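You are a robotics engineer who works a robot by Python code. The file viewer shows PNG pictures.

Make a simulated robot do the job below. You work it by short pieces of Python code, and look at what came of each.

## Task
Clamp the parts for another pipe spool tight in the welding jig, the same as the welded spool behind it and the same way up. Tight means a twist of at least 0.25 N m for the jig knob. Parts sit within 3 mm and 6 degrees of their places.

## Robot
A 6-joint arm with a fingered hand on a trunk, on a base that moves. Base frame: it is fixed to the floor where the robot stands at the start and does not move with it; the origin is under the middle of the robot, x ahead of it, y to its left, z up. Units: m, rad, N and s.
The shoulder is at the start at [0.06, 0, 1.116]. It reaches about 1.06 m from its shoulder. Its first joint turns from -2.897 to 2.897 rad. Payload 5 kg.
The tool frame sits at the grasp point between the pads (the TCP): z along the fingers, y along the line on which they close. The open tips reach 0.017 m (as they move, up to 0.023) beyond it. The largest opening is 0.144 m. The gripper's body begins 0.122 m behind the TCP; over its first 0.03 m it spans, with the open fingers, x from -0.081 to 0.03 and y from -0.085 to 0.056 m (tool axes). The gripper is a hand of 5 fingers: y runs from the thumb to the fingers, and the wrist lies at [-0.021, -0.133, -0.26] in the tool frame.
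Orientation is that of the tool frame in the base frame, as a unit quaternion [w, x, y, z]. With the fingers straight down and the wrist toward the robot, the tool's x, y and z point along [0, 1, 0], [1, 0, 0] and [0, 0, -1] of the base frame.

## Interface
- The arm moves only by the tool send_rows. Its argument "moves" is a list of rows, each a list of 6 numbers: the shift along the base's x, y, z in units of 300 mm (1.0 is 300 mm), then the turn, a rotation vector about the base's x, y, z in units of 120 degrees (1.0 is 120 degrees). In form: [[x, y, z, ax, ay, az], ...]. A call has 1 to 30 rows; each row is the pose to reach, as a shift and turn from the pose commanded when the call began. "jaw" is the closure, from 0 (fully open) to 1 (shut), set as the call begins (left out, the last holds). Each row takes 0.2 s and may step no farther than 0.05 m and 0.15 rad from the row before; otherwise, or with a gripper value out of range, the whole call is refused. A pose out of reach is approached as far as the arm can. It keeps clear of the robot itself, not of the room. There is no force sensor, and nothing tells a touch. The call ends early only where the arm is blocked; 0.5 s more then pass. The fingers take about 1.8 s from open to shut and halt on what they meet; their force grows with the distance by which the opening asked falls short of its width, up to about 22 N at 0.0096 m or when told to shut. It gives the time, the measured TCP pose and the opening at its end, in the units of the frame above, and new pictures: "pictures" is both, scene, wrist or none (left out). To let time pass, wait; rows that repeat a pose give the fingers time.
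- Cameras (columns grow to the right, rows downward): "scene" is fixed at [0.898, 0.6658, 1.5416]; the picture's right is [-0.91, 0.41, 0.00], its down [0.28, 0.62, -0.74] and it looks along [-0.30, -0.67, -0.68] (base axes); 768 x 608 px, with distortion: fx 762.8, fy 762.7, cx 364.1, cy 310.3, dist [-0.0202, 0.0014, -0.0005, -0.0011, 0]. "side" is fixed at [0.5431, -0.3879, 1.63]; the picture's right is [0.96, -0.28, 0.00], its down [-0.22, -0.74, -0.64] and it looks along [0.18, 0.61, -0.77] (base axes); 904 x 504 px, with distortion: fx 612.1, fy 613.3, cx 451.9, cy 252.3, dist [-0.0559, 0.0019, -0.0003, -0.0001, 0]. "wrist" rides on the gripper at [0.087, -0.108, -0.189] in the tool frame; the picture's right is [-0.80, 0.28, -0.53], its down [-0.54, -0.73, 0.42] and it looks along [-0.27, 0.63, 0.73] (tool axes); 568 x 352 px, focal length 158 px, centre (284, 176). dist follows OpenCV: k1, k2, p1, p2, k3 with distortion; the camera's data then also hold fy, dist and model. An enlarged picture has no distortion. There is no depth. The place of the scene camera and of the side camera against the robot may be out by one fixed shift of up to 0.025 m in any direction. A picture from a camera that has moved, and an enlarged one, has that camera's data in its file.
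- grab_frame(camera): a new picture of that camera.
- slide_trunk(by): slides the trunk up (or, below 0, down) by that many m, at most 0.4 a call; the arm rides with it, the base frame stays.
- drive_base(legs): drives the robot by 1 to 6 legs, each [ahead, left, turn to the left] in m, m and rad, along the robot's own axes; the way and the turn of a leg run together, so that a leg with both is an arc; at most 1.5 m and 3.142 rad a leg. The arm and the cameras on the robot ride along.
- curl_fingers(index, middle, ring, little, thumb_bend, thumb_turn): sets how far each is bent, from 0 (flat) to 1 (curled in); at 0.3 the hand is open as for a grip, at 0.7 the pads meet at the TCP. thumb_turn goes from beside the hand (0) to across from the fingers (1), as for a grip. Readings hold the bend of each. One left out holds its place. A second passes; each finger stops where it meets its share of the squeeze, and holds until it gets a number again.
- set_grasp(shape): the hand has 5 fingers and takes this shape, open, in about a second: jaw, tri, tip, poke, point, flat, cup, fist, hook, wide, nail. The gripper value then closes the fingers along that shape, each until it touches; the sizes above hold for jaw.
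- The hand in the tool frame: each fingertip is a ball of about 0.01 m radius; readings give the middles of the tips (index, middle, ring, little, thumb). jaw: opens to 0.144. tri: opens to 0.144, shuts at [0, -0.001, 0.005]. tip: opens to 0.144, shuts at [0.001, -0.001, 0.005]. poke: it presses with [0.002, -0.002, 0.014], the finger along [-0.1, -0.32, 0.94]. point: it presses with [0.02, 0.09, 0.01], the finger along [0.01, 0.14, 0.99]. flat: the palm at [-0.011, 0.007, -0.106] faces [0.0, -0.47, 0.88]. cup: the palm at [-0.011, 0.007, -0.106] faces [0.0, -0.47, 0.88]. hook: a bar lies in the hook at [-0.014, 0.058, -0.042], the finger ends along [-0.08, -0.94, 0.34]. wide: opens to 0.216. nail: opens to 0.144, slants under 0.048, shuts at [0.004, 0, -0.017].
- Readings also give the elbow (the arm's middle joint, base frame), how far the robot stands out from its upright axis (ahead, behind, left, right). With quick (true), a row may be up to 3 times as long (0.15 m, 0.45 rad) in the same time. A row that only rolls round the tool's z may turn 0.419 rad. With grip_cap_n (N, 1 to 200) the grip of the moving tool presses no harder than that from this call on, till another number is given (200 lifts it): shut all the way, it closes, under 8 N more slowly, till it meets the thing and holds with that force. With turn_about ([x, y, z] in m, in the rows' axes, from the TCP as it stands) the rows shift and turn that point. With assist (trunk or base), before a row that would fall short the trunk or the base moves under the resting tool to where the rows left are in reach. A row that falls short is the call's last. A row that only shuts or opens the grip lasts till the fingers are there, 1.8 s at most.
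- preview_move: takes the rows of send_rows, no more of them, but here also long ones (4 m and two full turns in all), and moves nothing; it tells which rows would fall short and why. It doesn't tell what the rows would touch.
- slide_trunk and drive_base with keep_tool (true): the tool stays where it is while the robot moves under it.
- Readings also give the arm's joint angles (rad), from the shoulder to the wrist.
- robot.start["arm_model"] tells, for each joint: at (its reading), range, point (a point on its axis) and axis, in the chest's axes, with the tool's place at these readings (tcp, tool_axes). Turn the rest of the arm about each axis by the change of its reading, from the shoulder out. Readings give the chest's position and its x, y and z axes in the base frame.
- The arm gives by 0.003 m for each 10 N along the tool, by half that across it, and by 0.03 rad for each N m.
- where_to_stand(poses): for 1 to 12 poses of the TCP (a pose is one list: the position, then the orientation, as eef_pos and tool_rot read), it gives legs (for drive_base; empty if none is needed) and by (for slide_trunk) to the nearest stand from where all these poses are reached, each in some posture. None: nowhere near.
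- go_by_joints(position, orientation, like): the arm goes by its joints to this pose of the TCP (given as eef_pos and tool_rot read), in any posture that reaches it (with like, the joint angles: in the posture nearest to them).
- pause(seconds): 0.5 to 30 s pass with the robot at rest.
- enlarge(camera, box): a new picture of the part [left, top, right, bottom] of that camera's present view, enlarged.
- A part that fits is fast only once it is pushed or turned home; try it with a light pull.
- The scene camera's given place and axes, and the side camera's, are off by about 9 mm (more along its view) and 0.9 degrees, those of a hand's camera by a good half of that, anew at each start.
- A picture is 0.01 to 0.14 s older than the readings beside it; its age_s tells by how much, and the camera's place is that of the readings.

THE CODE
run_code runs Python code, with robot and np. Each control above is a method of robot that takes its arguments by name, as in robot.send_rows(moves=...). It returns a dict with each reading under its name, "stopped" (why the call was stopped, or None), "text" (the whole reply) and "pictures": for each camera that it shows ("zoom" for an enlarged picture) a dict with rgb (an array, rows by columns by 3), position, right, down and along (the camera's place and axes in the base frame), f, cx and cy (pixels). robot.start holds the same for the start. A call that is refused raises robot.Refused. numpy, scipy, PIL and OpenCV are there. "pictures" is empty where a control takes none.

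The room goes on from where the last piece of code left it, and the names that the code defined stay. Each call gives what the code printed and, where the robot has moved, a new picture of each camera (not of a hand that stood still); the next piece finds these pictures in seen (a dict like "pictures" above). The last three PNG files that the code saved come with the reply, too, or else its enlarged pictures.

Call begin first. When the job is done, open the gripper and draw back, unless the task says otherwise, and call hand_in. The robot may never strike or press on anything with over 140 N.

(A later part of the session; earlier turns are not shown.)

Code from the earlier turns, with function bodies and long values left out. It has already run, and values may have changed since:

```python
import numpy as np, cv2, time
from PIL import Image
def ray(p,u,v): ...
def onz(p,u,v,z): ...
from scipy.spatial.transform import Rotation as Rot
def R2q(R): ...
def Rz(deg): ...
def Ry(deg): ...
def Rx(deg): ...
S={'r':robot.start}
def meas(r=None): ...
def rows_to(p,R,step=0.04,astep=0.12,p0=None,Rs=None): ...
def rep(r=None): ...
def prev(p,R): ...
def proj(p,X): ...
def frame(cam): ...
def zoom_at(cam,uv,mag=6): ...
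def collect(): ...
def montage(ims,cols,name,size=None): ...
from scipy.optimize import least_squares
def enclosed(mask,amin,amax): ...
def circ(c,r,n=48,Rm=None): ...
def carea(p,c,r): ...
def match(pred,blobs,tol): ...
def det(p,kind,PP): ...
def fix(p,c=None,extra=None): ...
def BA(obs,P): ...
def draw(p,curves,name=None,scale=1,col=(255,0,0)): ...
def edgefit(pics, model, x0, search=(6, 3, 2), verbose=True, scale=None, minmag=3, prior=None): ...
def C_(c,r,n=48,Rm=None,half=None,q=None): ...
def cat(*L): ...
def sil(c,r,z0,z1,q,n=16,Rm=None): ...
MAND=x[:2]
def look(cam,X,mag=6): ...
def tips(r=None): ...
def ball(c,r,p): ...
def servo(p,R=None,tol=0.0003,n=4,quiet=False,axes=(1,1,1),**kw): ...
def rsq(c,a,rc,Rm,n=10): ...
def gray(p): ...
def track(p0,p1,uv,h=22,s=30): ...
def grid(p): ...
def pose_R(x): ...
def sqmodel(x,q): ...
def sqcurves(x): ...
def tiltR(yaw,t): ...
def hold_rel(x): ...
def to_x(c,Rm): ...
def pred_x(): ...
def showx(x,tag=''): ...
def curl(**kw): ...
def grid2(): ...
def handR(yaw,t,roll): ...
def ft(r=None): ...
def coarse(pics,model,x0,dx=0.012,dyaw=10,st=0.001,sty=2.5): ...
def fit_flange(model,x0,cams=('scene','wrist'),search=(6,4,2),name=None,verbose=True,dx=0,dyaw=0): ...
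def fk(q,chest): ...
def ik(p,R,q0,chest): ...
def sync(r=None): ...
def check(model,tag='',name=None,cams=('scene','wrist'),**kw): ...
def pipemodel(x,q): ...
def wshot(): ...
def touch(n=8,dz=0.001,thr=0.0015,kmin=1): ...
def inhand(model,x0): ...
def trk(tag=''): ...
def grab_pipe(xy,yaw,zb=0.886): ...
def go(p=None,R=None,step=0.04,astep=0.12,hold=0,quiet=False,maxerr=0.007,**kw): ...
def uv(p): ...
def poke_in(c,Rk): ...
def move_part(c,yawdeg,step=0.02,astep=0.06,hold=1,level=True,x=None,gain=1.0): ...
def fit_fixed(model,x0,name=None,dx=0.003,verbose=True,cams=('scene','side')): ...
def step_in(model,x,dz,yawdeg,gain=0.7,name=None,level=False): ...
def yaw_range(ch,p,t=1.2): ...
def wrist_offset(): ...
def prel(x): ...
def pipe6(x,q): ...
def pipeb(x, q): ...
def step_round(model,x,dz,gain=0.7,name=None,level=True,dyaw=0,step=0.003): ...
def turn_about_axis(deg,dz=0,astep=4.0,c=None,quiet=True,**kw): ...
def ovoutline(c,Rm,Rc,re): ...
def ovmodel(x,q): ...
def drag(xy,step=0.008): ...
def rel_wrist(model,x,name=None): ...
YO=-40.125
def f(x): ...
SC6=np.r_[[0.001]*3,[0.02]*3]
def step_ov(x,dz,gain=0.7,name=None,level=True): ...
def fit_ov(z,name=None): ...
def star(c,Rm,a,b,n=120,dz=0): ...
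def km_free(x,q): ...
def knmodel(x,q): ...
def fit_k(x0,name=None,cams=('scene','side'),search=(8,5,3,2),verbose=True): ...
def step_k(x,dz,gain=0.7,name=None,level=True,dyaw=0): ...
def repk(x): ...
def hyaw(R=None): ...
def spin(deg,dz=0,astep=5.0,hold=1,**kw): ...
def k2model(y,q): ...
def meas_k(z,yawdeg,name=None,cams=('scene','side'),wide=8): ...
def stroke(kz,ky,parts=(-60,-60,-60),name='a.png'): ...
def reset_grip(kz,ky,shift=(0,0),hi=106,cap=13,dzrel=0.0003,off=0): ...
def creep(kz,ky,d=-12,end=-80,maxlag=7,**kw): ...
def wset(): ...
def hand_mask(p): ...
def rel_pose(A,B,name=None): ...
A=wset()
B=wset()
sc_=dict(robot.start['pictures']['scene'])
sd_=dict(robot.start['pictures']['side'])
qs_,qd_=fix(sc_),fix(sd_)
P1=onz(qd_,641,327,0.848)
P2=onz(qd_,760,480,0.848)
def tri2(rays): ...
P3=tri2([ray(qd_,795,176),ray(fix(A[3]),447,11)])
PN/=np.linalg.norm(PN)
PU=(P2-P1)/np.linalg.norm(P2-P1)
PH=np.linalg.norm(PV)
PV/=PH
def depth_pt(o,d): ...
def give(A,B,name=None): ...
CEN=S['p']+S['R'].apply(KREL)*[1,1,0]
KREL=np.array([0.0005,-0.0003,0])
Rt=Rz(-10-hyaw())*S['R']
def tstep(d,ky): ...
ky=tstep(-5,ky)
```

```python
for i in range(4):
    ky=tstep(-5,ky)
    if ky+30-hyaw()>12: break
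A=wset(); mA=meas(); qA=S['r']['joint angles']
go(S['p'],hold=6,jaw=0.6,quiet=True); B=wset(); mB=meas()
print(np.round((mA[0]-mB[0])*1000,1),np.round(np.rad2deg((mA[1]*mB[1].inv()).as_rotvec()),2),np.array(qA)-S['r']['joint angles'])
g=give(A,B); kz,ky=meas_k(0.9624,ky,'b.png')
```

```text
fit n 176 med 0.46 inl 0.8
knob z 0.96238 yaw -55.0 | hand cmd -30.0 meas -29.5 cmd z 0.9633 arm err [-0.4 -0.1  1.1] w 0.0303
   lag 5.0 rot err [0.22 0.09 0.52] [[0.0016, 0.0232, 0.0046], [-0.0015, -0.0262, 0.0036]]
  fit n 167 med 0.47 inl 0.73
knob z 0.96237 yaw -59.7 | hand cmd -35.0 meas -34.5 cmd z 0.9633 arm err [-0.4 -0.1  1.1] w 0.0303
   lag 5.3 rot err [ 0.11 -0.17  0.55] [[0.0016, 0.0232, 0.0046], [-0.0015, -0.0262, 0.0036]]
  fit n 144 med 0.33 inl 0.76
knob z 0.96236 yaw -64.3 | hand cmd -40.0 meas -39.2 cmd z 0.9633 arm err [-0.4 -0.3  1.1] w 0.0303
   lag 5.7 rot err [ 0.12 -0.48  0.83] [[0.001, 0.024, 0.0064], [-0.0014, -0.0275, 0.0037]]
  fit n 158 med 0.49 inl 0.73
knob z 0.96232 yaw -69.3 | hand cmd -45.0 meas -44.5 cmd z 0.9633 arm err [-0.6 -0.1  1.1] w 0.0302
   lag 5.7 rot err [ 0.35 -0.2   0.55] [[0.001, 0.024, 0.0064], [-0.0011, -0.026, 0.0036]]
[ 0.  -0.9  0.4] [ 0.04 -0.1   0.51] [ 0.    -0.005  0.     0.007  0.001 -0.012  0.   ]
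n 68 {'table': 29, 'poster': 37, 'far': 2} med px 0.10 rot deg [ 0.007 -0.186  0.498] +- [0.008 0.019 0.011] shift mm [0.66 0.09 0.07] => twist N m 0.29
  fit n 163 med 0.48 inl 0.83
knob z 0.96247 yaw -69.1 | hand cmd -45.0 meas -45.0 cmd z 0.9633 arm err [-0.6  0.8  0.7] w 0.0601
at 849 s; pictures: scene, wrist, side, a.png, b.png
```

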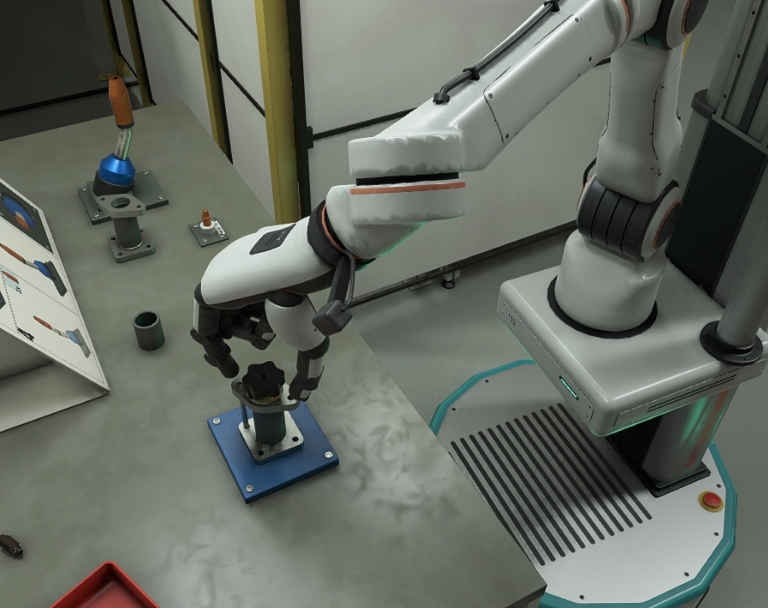

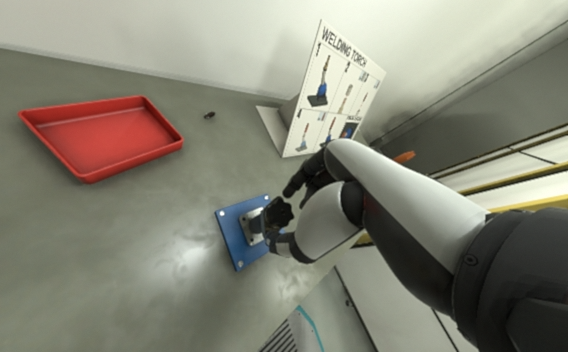

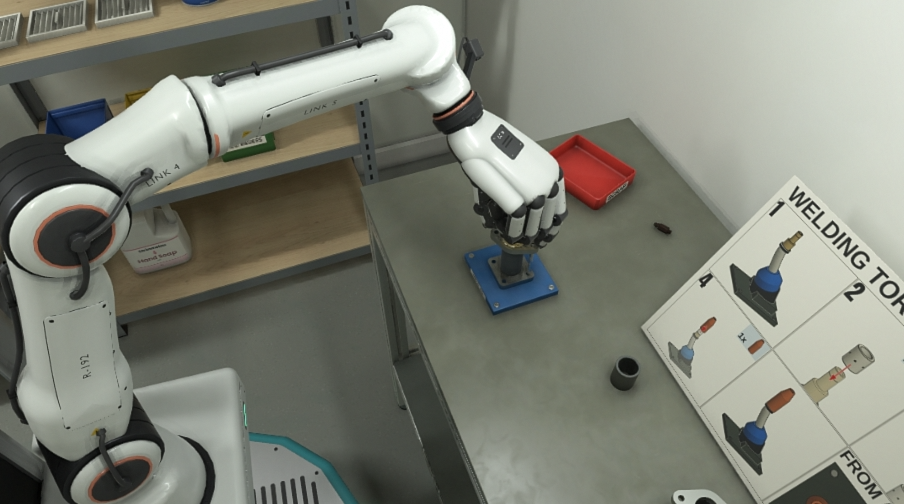

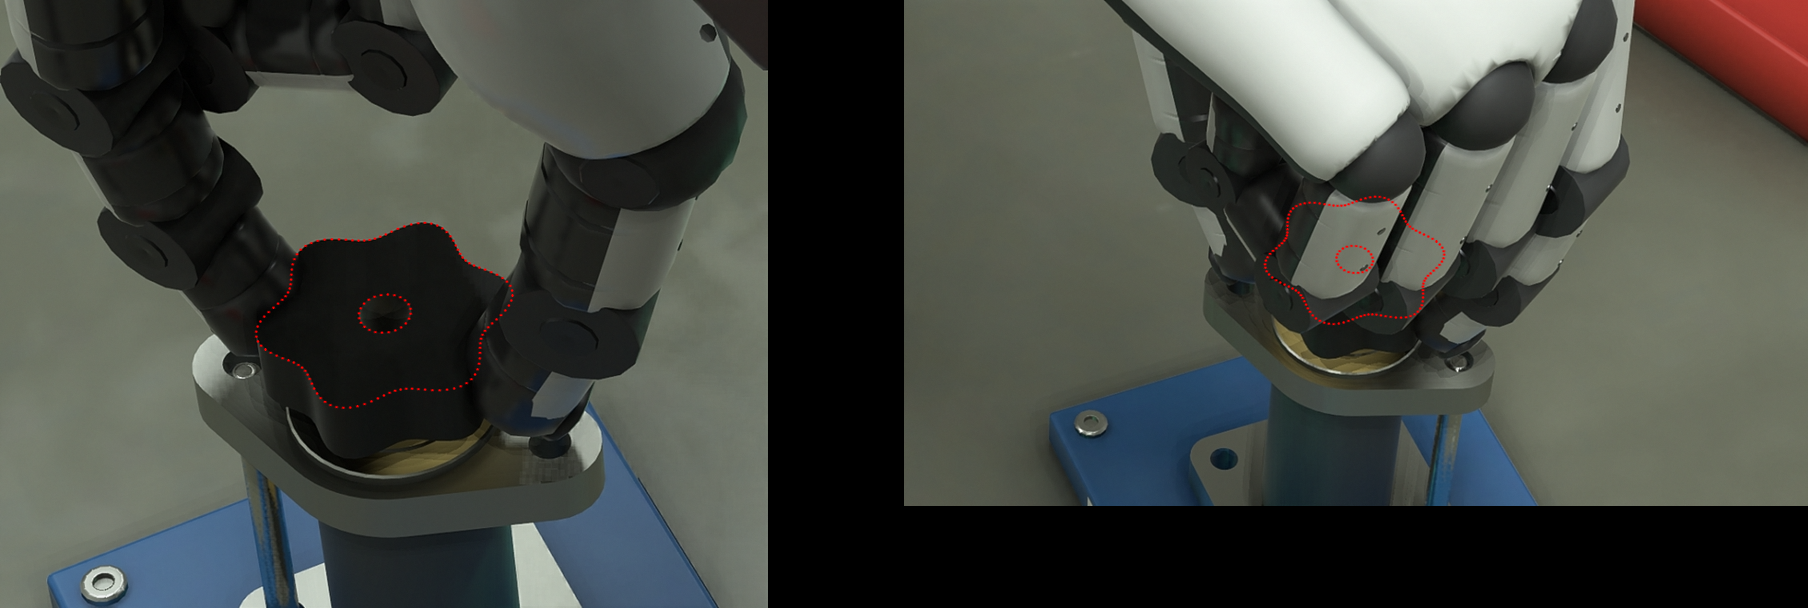

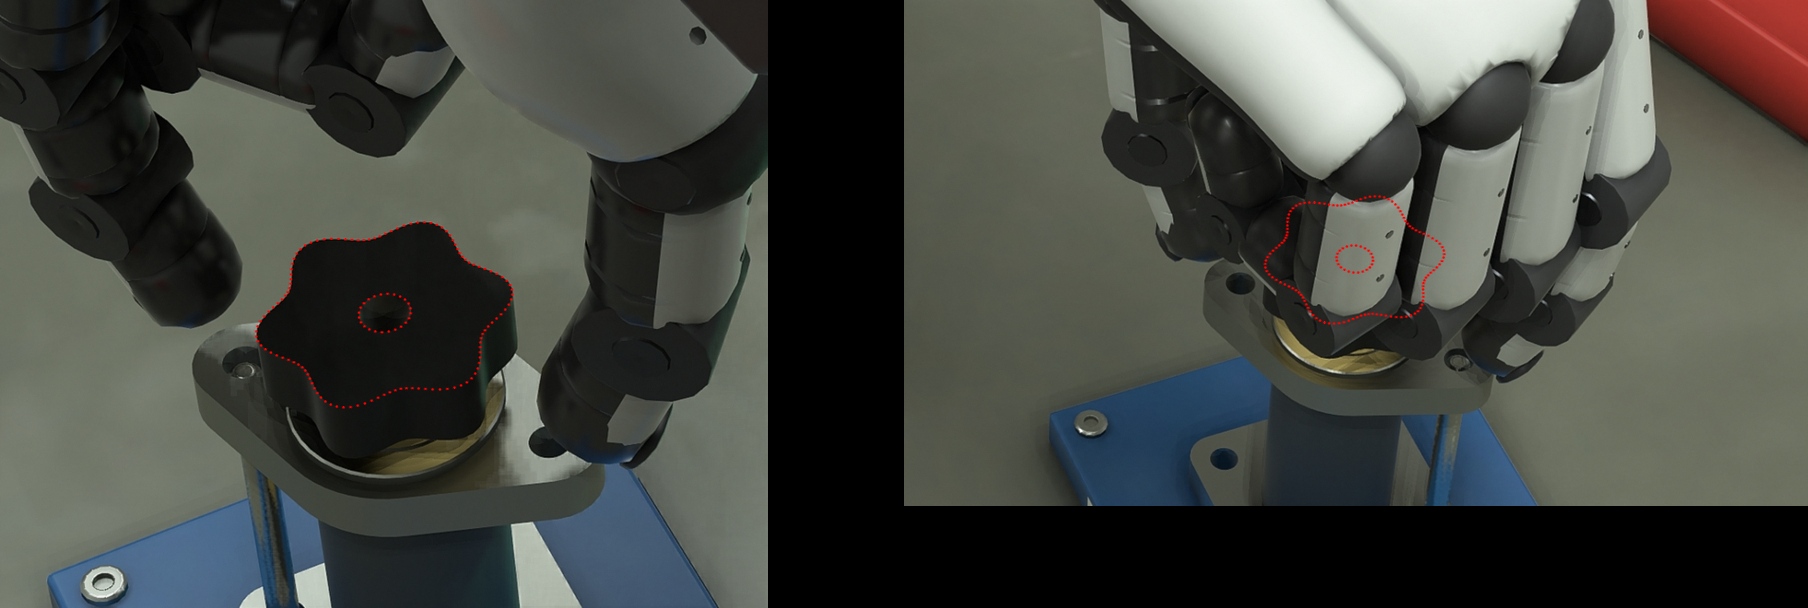

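```python
ky+=60
spin(ky+30-hyaw(),astep=7)
go(S['p'],hold=7,jaw=1,quiet=True); ft()
for i in range(8):
    ky=tstep(-7.5,ky)
    if ky+30-hyaw()>12: break
A=wset(); mA=meas(); qA=S['r']['joint angles']
go(S['p'],hold=6,jaw=0.6,quiet=True); B=wset(); mB=meas()
print(np.round((mA[0]-mB[0])*1000,1),np.round(np.rad2deg((mA[1]*mB[1].inv()).as_rotvec()),2),np.array(qA)-S['r']['joint angles'])
g=give(A,B); kz,ky=meas_k(0.9624,ky,'b.png')
```

```text
w 0.0306 [0.62, 1.0, 1.0, 1.0, 0.61, 1.0] [[0.0006, 0.0237, 0.0047], [-0.0122, -0.0029, -0.084], [-0.0001, -0.0267, 0.0046]]
  fit n 217 med 0.26 inl 0.88
knob z 0.96231 yaw -9.3 | hand cmd 13.4 meas 14.0 cmd z 0.9633 arm err [-1.3  3.7  0.8] w 0.0296
   lag 7.3 rot err [ 0.09 -0.12  0.57] [[0.0006, 0.0237, 0.0047], [-0.0033, -0.0266, 0.0039]]
  fit n 215 med 0.35 inl 0.9
knob z 0.96232 yaw -13.7 | hand cmd 5.9 meas 6.7 cmd z 0.9633 arm err [-1.2  3.9  0.8] w 0.0296
   lag 10.4 rot err [0.15 0.17 0.75] [[0.0003, 0.0244, 0.0061], [-0.0042, -0.0261, 0.0032]]
  fit n 217 med 0.26 inl 0.88
knob z 0.96231 yaw -20.6 | hand cmd -1.6 meas -0.6 cmd z 0.9633 arm err [-0.8  3.3  0.8] w 0.03
   lag 11.0 rot err [ 0.07 -0.03  0.95] [[0.0007, 0.0243, 0.0064], [-0.0032, -0.0265, 0.0034]]
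  fit n 192 med 0.28 inl 0.82
knob z 0.96230 yaw -28.7 | hand cmd -9.1 meas -8.3 cmd z 0.9633 arm err [-0.8  1.2 -0.3] w 0.0285
   lag 10.4 rot err [ 0.19 -0.48  0.83] [[0.0007, 0.0243, 0.0064], [-0.0016, -0.0272, 0.0045]]
  fit n 192 med 0.26 inl 0.82
knob z 0.96229 yaw -35.8 | hand cmd -16.6 meas -15.4 cmd z 0.9633 arm err [-0.6  0.9 -0.4] w 0.0292
   lag 10.8 rot err [ 0.16 -0.45  1.24] [[0.0007, 0.0243, 0.0064], [-0.0016, -0.0272, 0.0045]]
  fit n 157 med 0.27 inl 0.81
knob z 0.96229 yaw -43.2 | hand cmd -24.1 meas -23.0 cmd z 0.9633 arm err [0.9 0.9 0.8] w 0.0292
   lag 10.9 rot err [-0.03 -0.38  1.1 ] [[0.0007, 0.0243, 0.0064], [-0.0016, -0.0272, 0.0045]]
  fit n 176 med 0.31 inl 0.83
knob z 0.96230 yaw -49.2 | hand cmd -31.6 meas -30.3 cmd z 0.9633 arm err [0.9 0.6 0.8] w 0.0291
   lag 12.4 rot err [ 0.1  -0.39  1.35] [[0.0007, 0.0243, 0.0064], [-0.0016, -0.0272, 0.0045]]
[ 1.8 -0.5  0.1] [ 0.14 -0.03  1.18] [ 0.004 -0.009  0.     0.011  0.013 -0.025 -0.01 ]
n 47 {'table': 26, 'poster': 21} med px 0.20 rot deg [ 0.031 -0.388  1.267] +- [0.018 0.04  0.019] shift mm [ 0.76 -0.19 -1.44] => twist N m 0.74
  fit n 162 med 0.34 inl 0.85
knob z 0.96240 yaw -48.8 | hand cmd -31.6 meas -31.4 cmd z 0.9633 arm err [-0.9  1.1  0.7] w 0.0584
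at 864 s; pictures: scene, wrist, side, a.png, b.png
```

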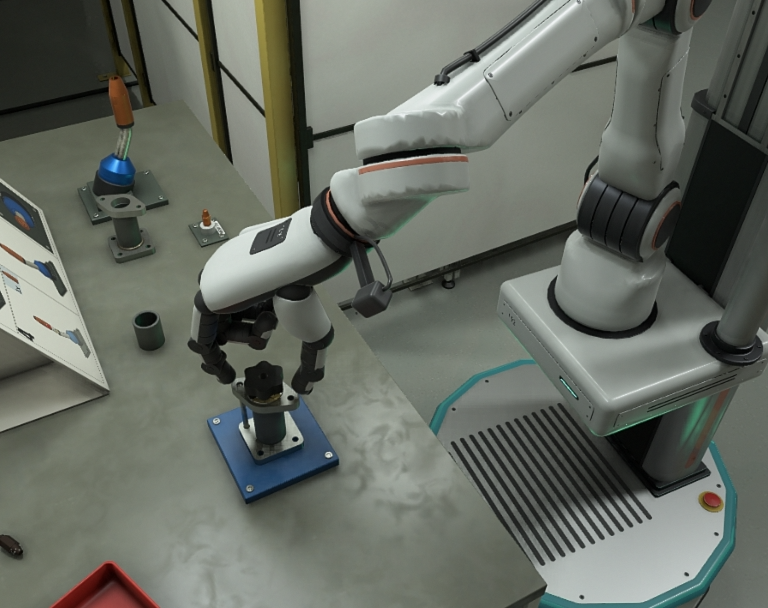

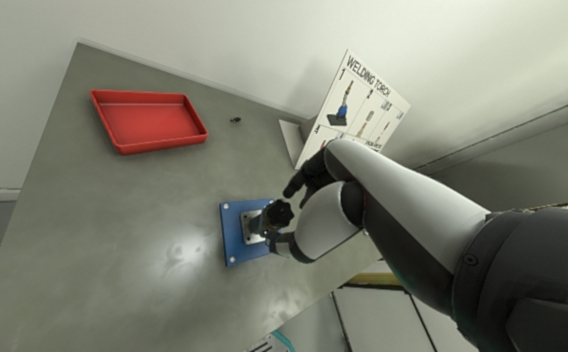

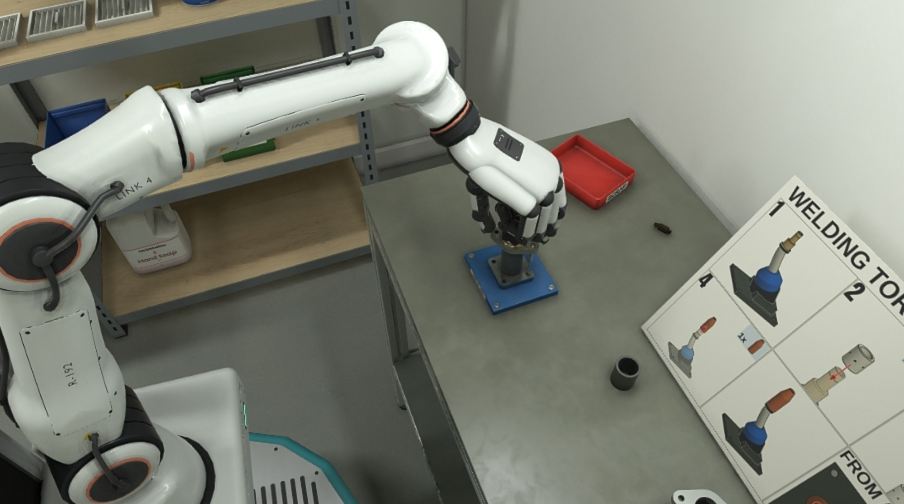

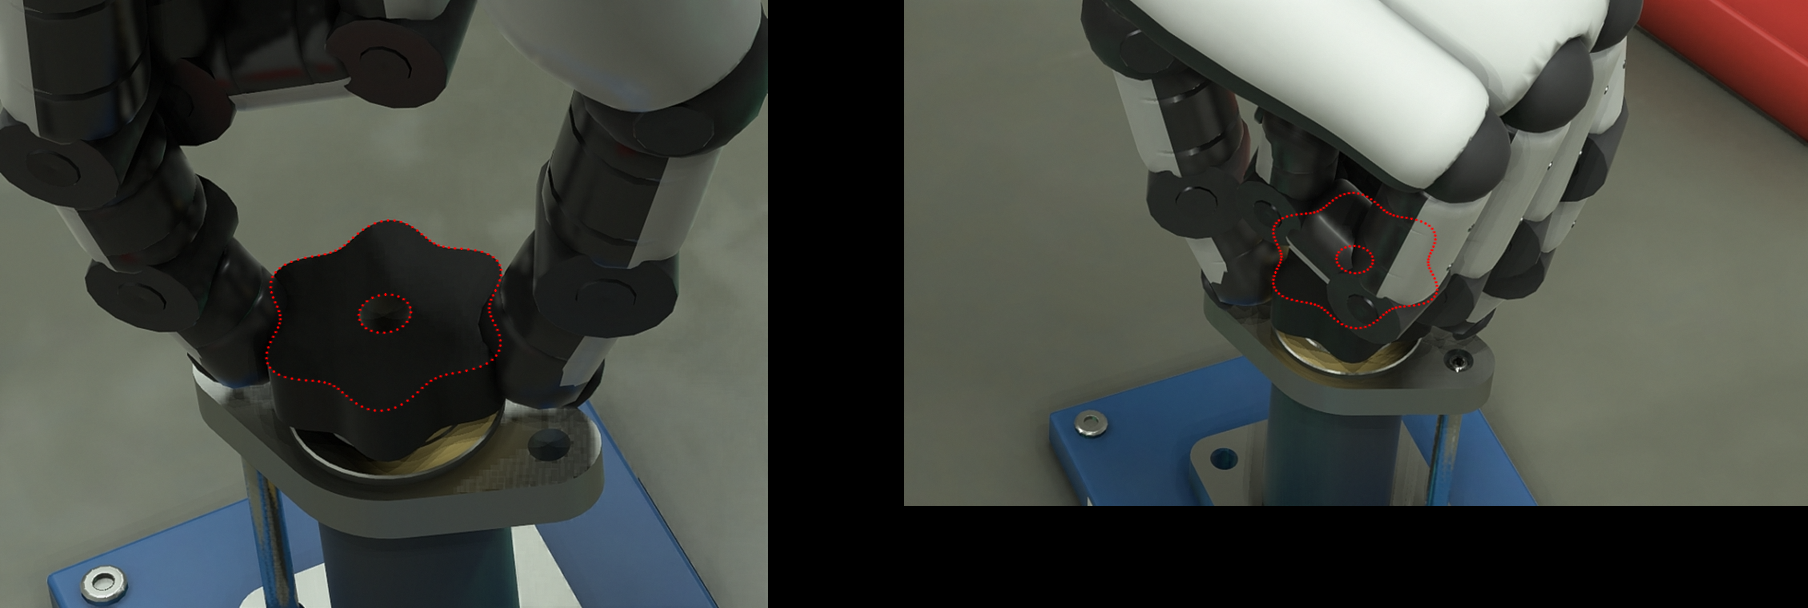

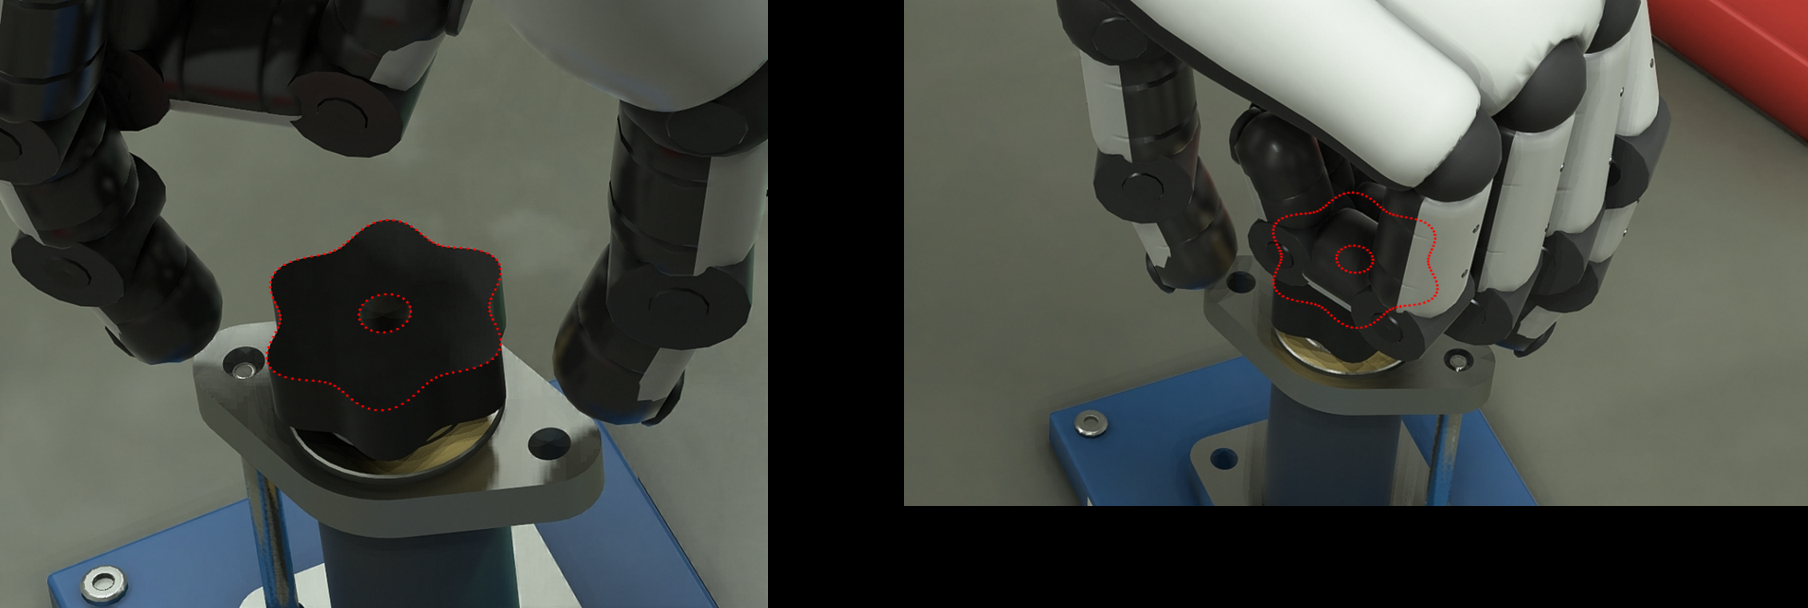

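```python
go(S['p']+[0,0,0.06],step=0.015,quiet=True)
go([0.79,0.15,1.09],tiltR(0,1.2),jaw=0.0,hold=1,quiet=True)
r=robot.drive_base(legs=[[-0.22,0,0]]); sync(r); rep()
robot.pause(seconds=3)
kz,ky=meas_k(0.9624,ky)
xo=fit_ov(0.9397)
x0=np.r_[MAND,0.8698,np.deg2rad(YO+45),0,0]
ims=[look(c,np.r_[MAND,0.91],5) for c in ('scene','side')]
montage([np.asarray(p['rgb']) for p in ims],2,'a.png')
s1=zoom_at('scene',(128,228),6)
Image.fromarray(np.asarray(s1['rgb']).astype(np.uint8)).save('b.png')
```

```text
t 868.7 pos [0.5686 0.1509 1.0905] err mm [0. 0. 0.] rot err deg [0. 0. 0.] w 0.1313 stop None
  fit n 274 med 0.25 inl 0.97
knob z 0.96237 yaw -48.8 | hand cmd -0.0 meas -0.0 cmd z 1.0905 arm err [0. 0. 0.] w 0.1313
  fit n 168 med 0.28 inl 0.89
z 0.9396 xy err [0.39 0.44] yaw err -2.06 tilt [-0.  0.] arm err [0. 0. 0.] rel [ -2.  226.5 156.4] w 0.1313
at 875 s; pictures: scene, wrist, side, a.png, b.png
```

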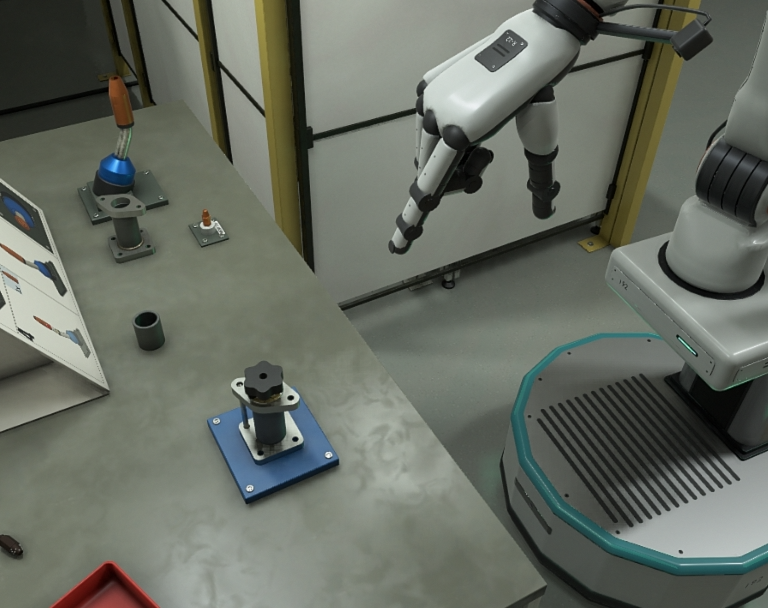

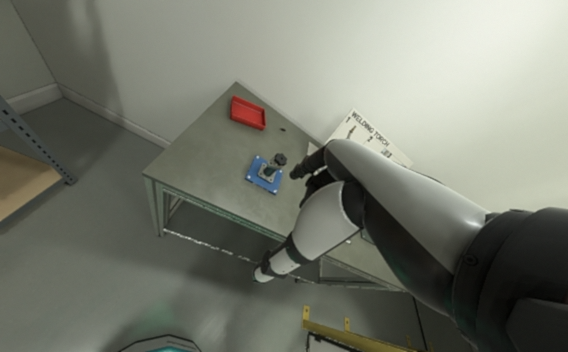

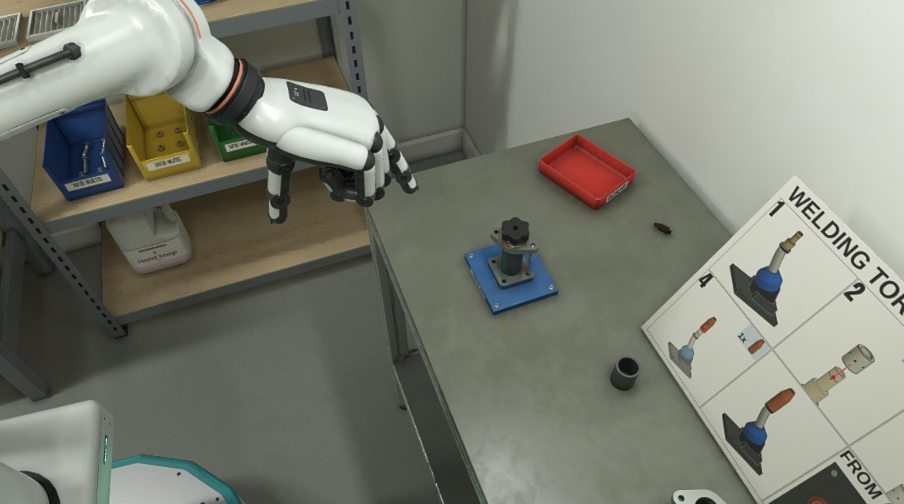

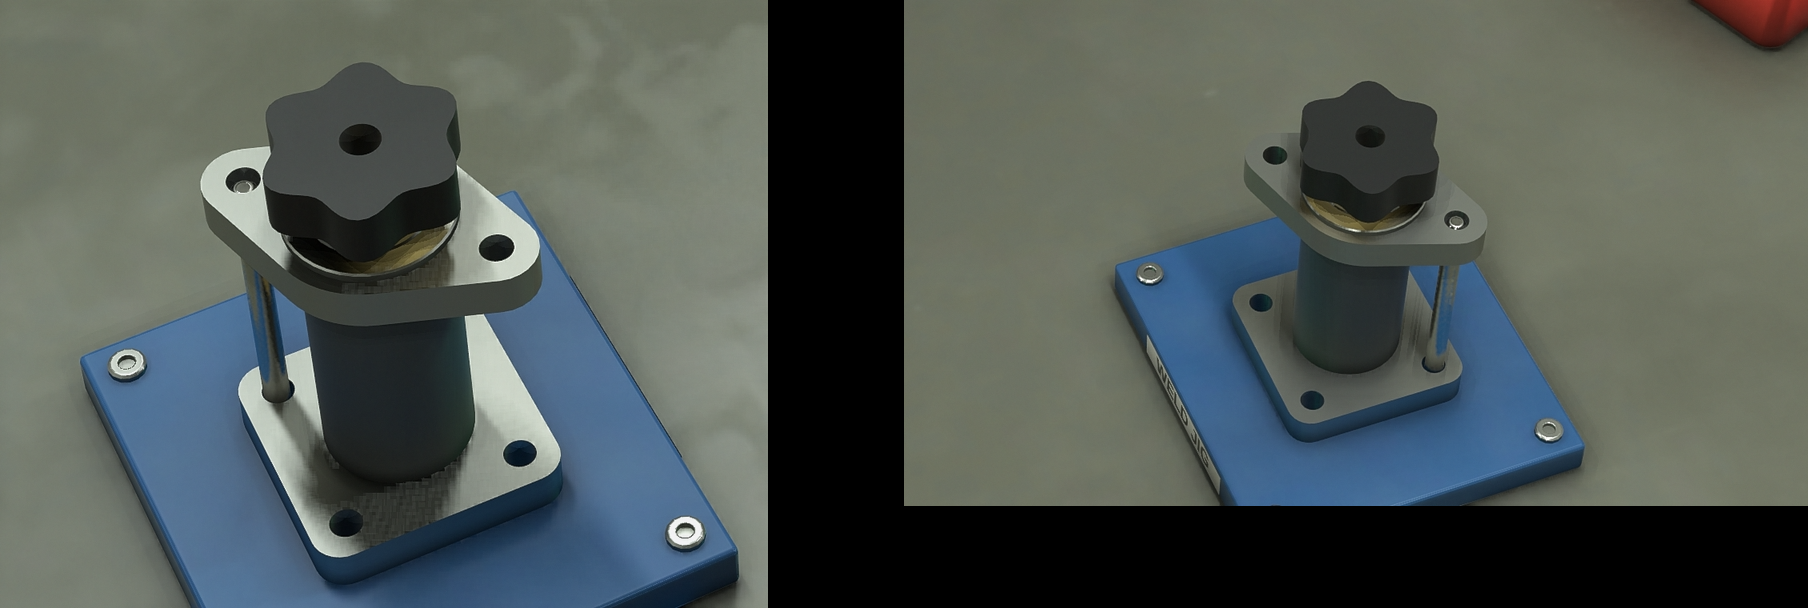

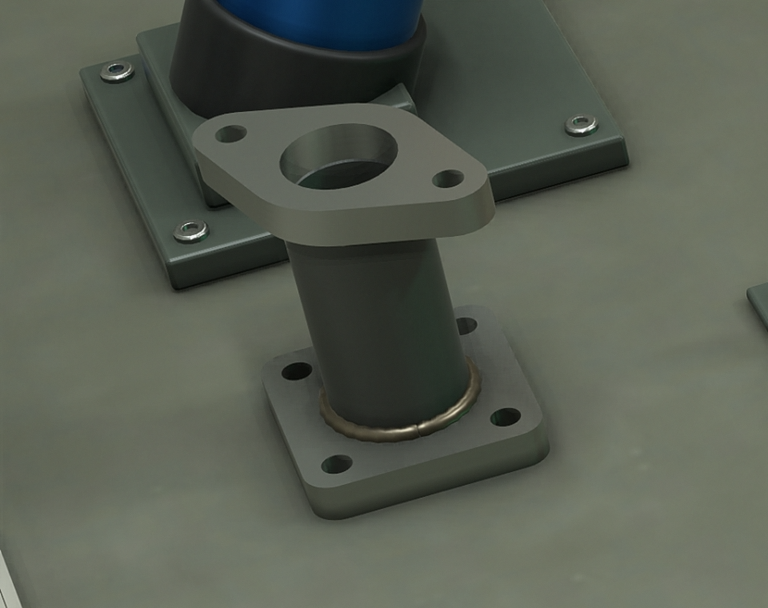

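```python
pics=[look(c,x0[:3],6) for c in ('scene','side')]
xs_=edgefit(pics,sqmodel,x0,search=(8,5,3,2),scale=SC6,minmag=2)
print('square z %.4f'%xs_[2],'xy err',np.round((xs_[:2]-MAND)*1000,2),'yaw err %.2f'%(np.rad2deg(xs_[3])-YO-45),'tilt',np.round(np.rad2deg(xs_[4:]),2))
montage([robot.start['pictures']['scene']['rgb'],frame('scene')[0]['rgb'],robot.start['pictures']['side']['rgb'],frame('side')[0]['rgb']],2,'a.png')
```

```text
fit n 187 med 0.24 inl 0.91
square z 0.8698 xy err [-0.15  0.32] yaw err -0.83 tilt [-0.08  0.07]
at 878 s; pictures: a.png
```

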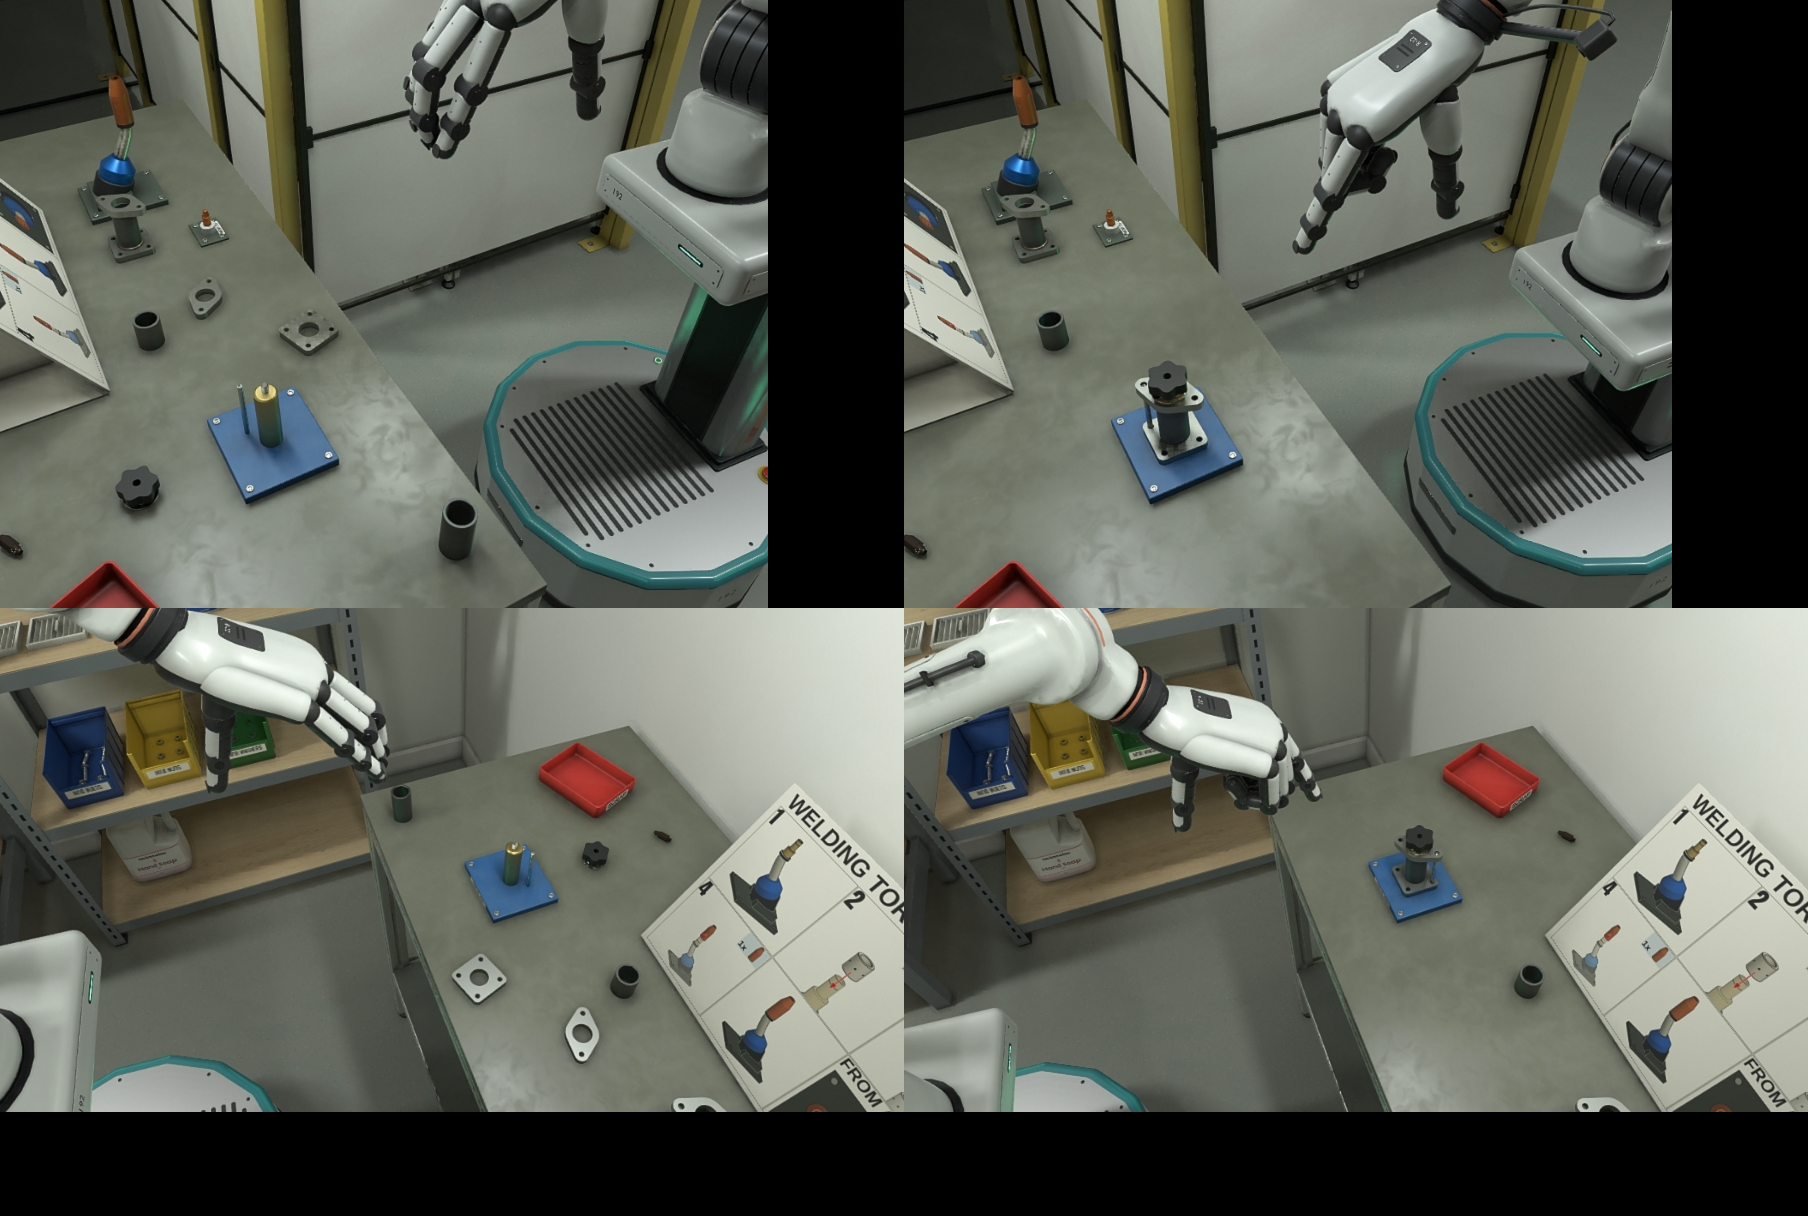

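Request:
hand_in()

```text
Handed in.
```

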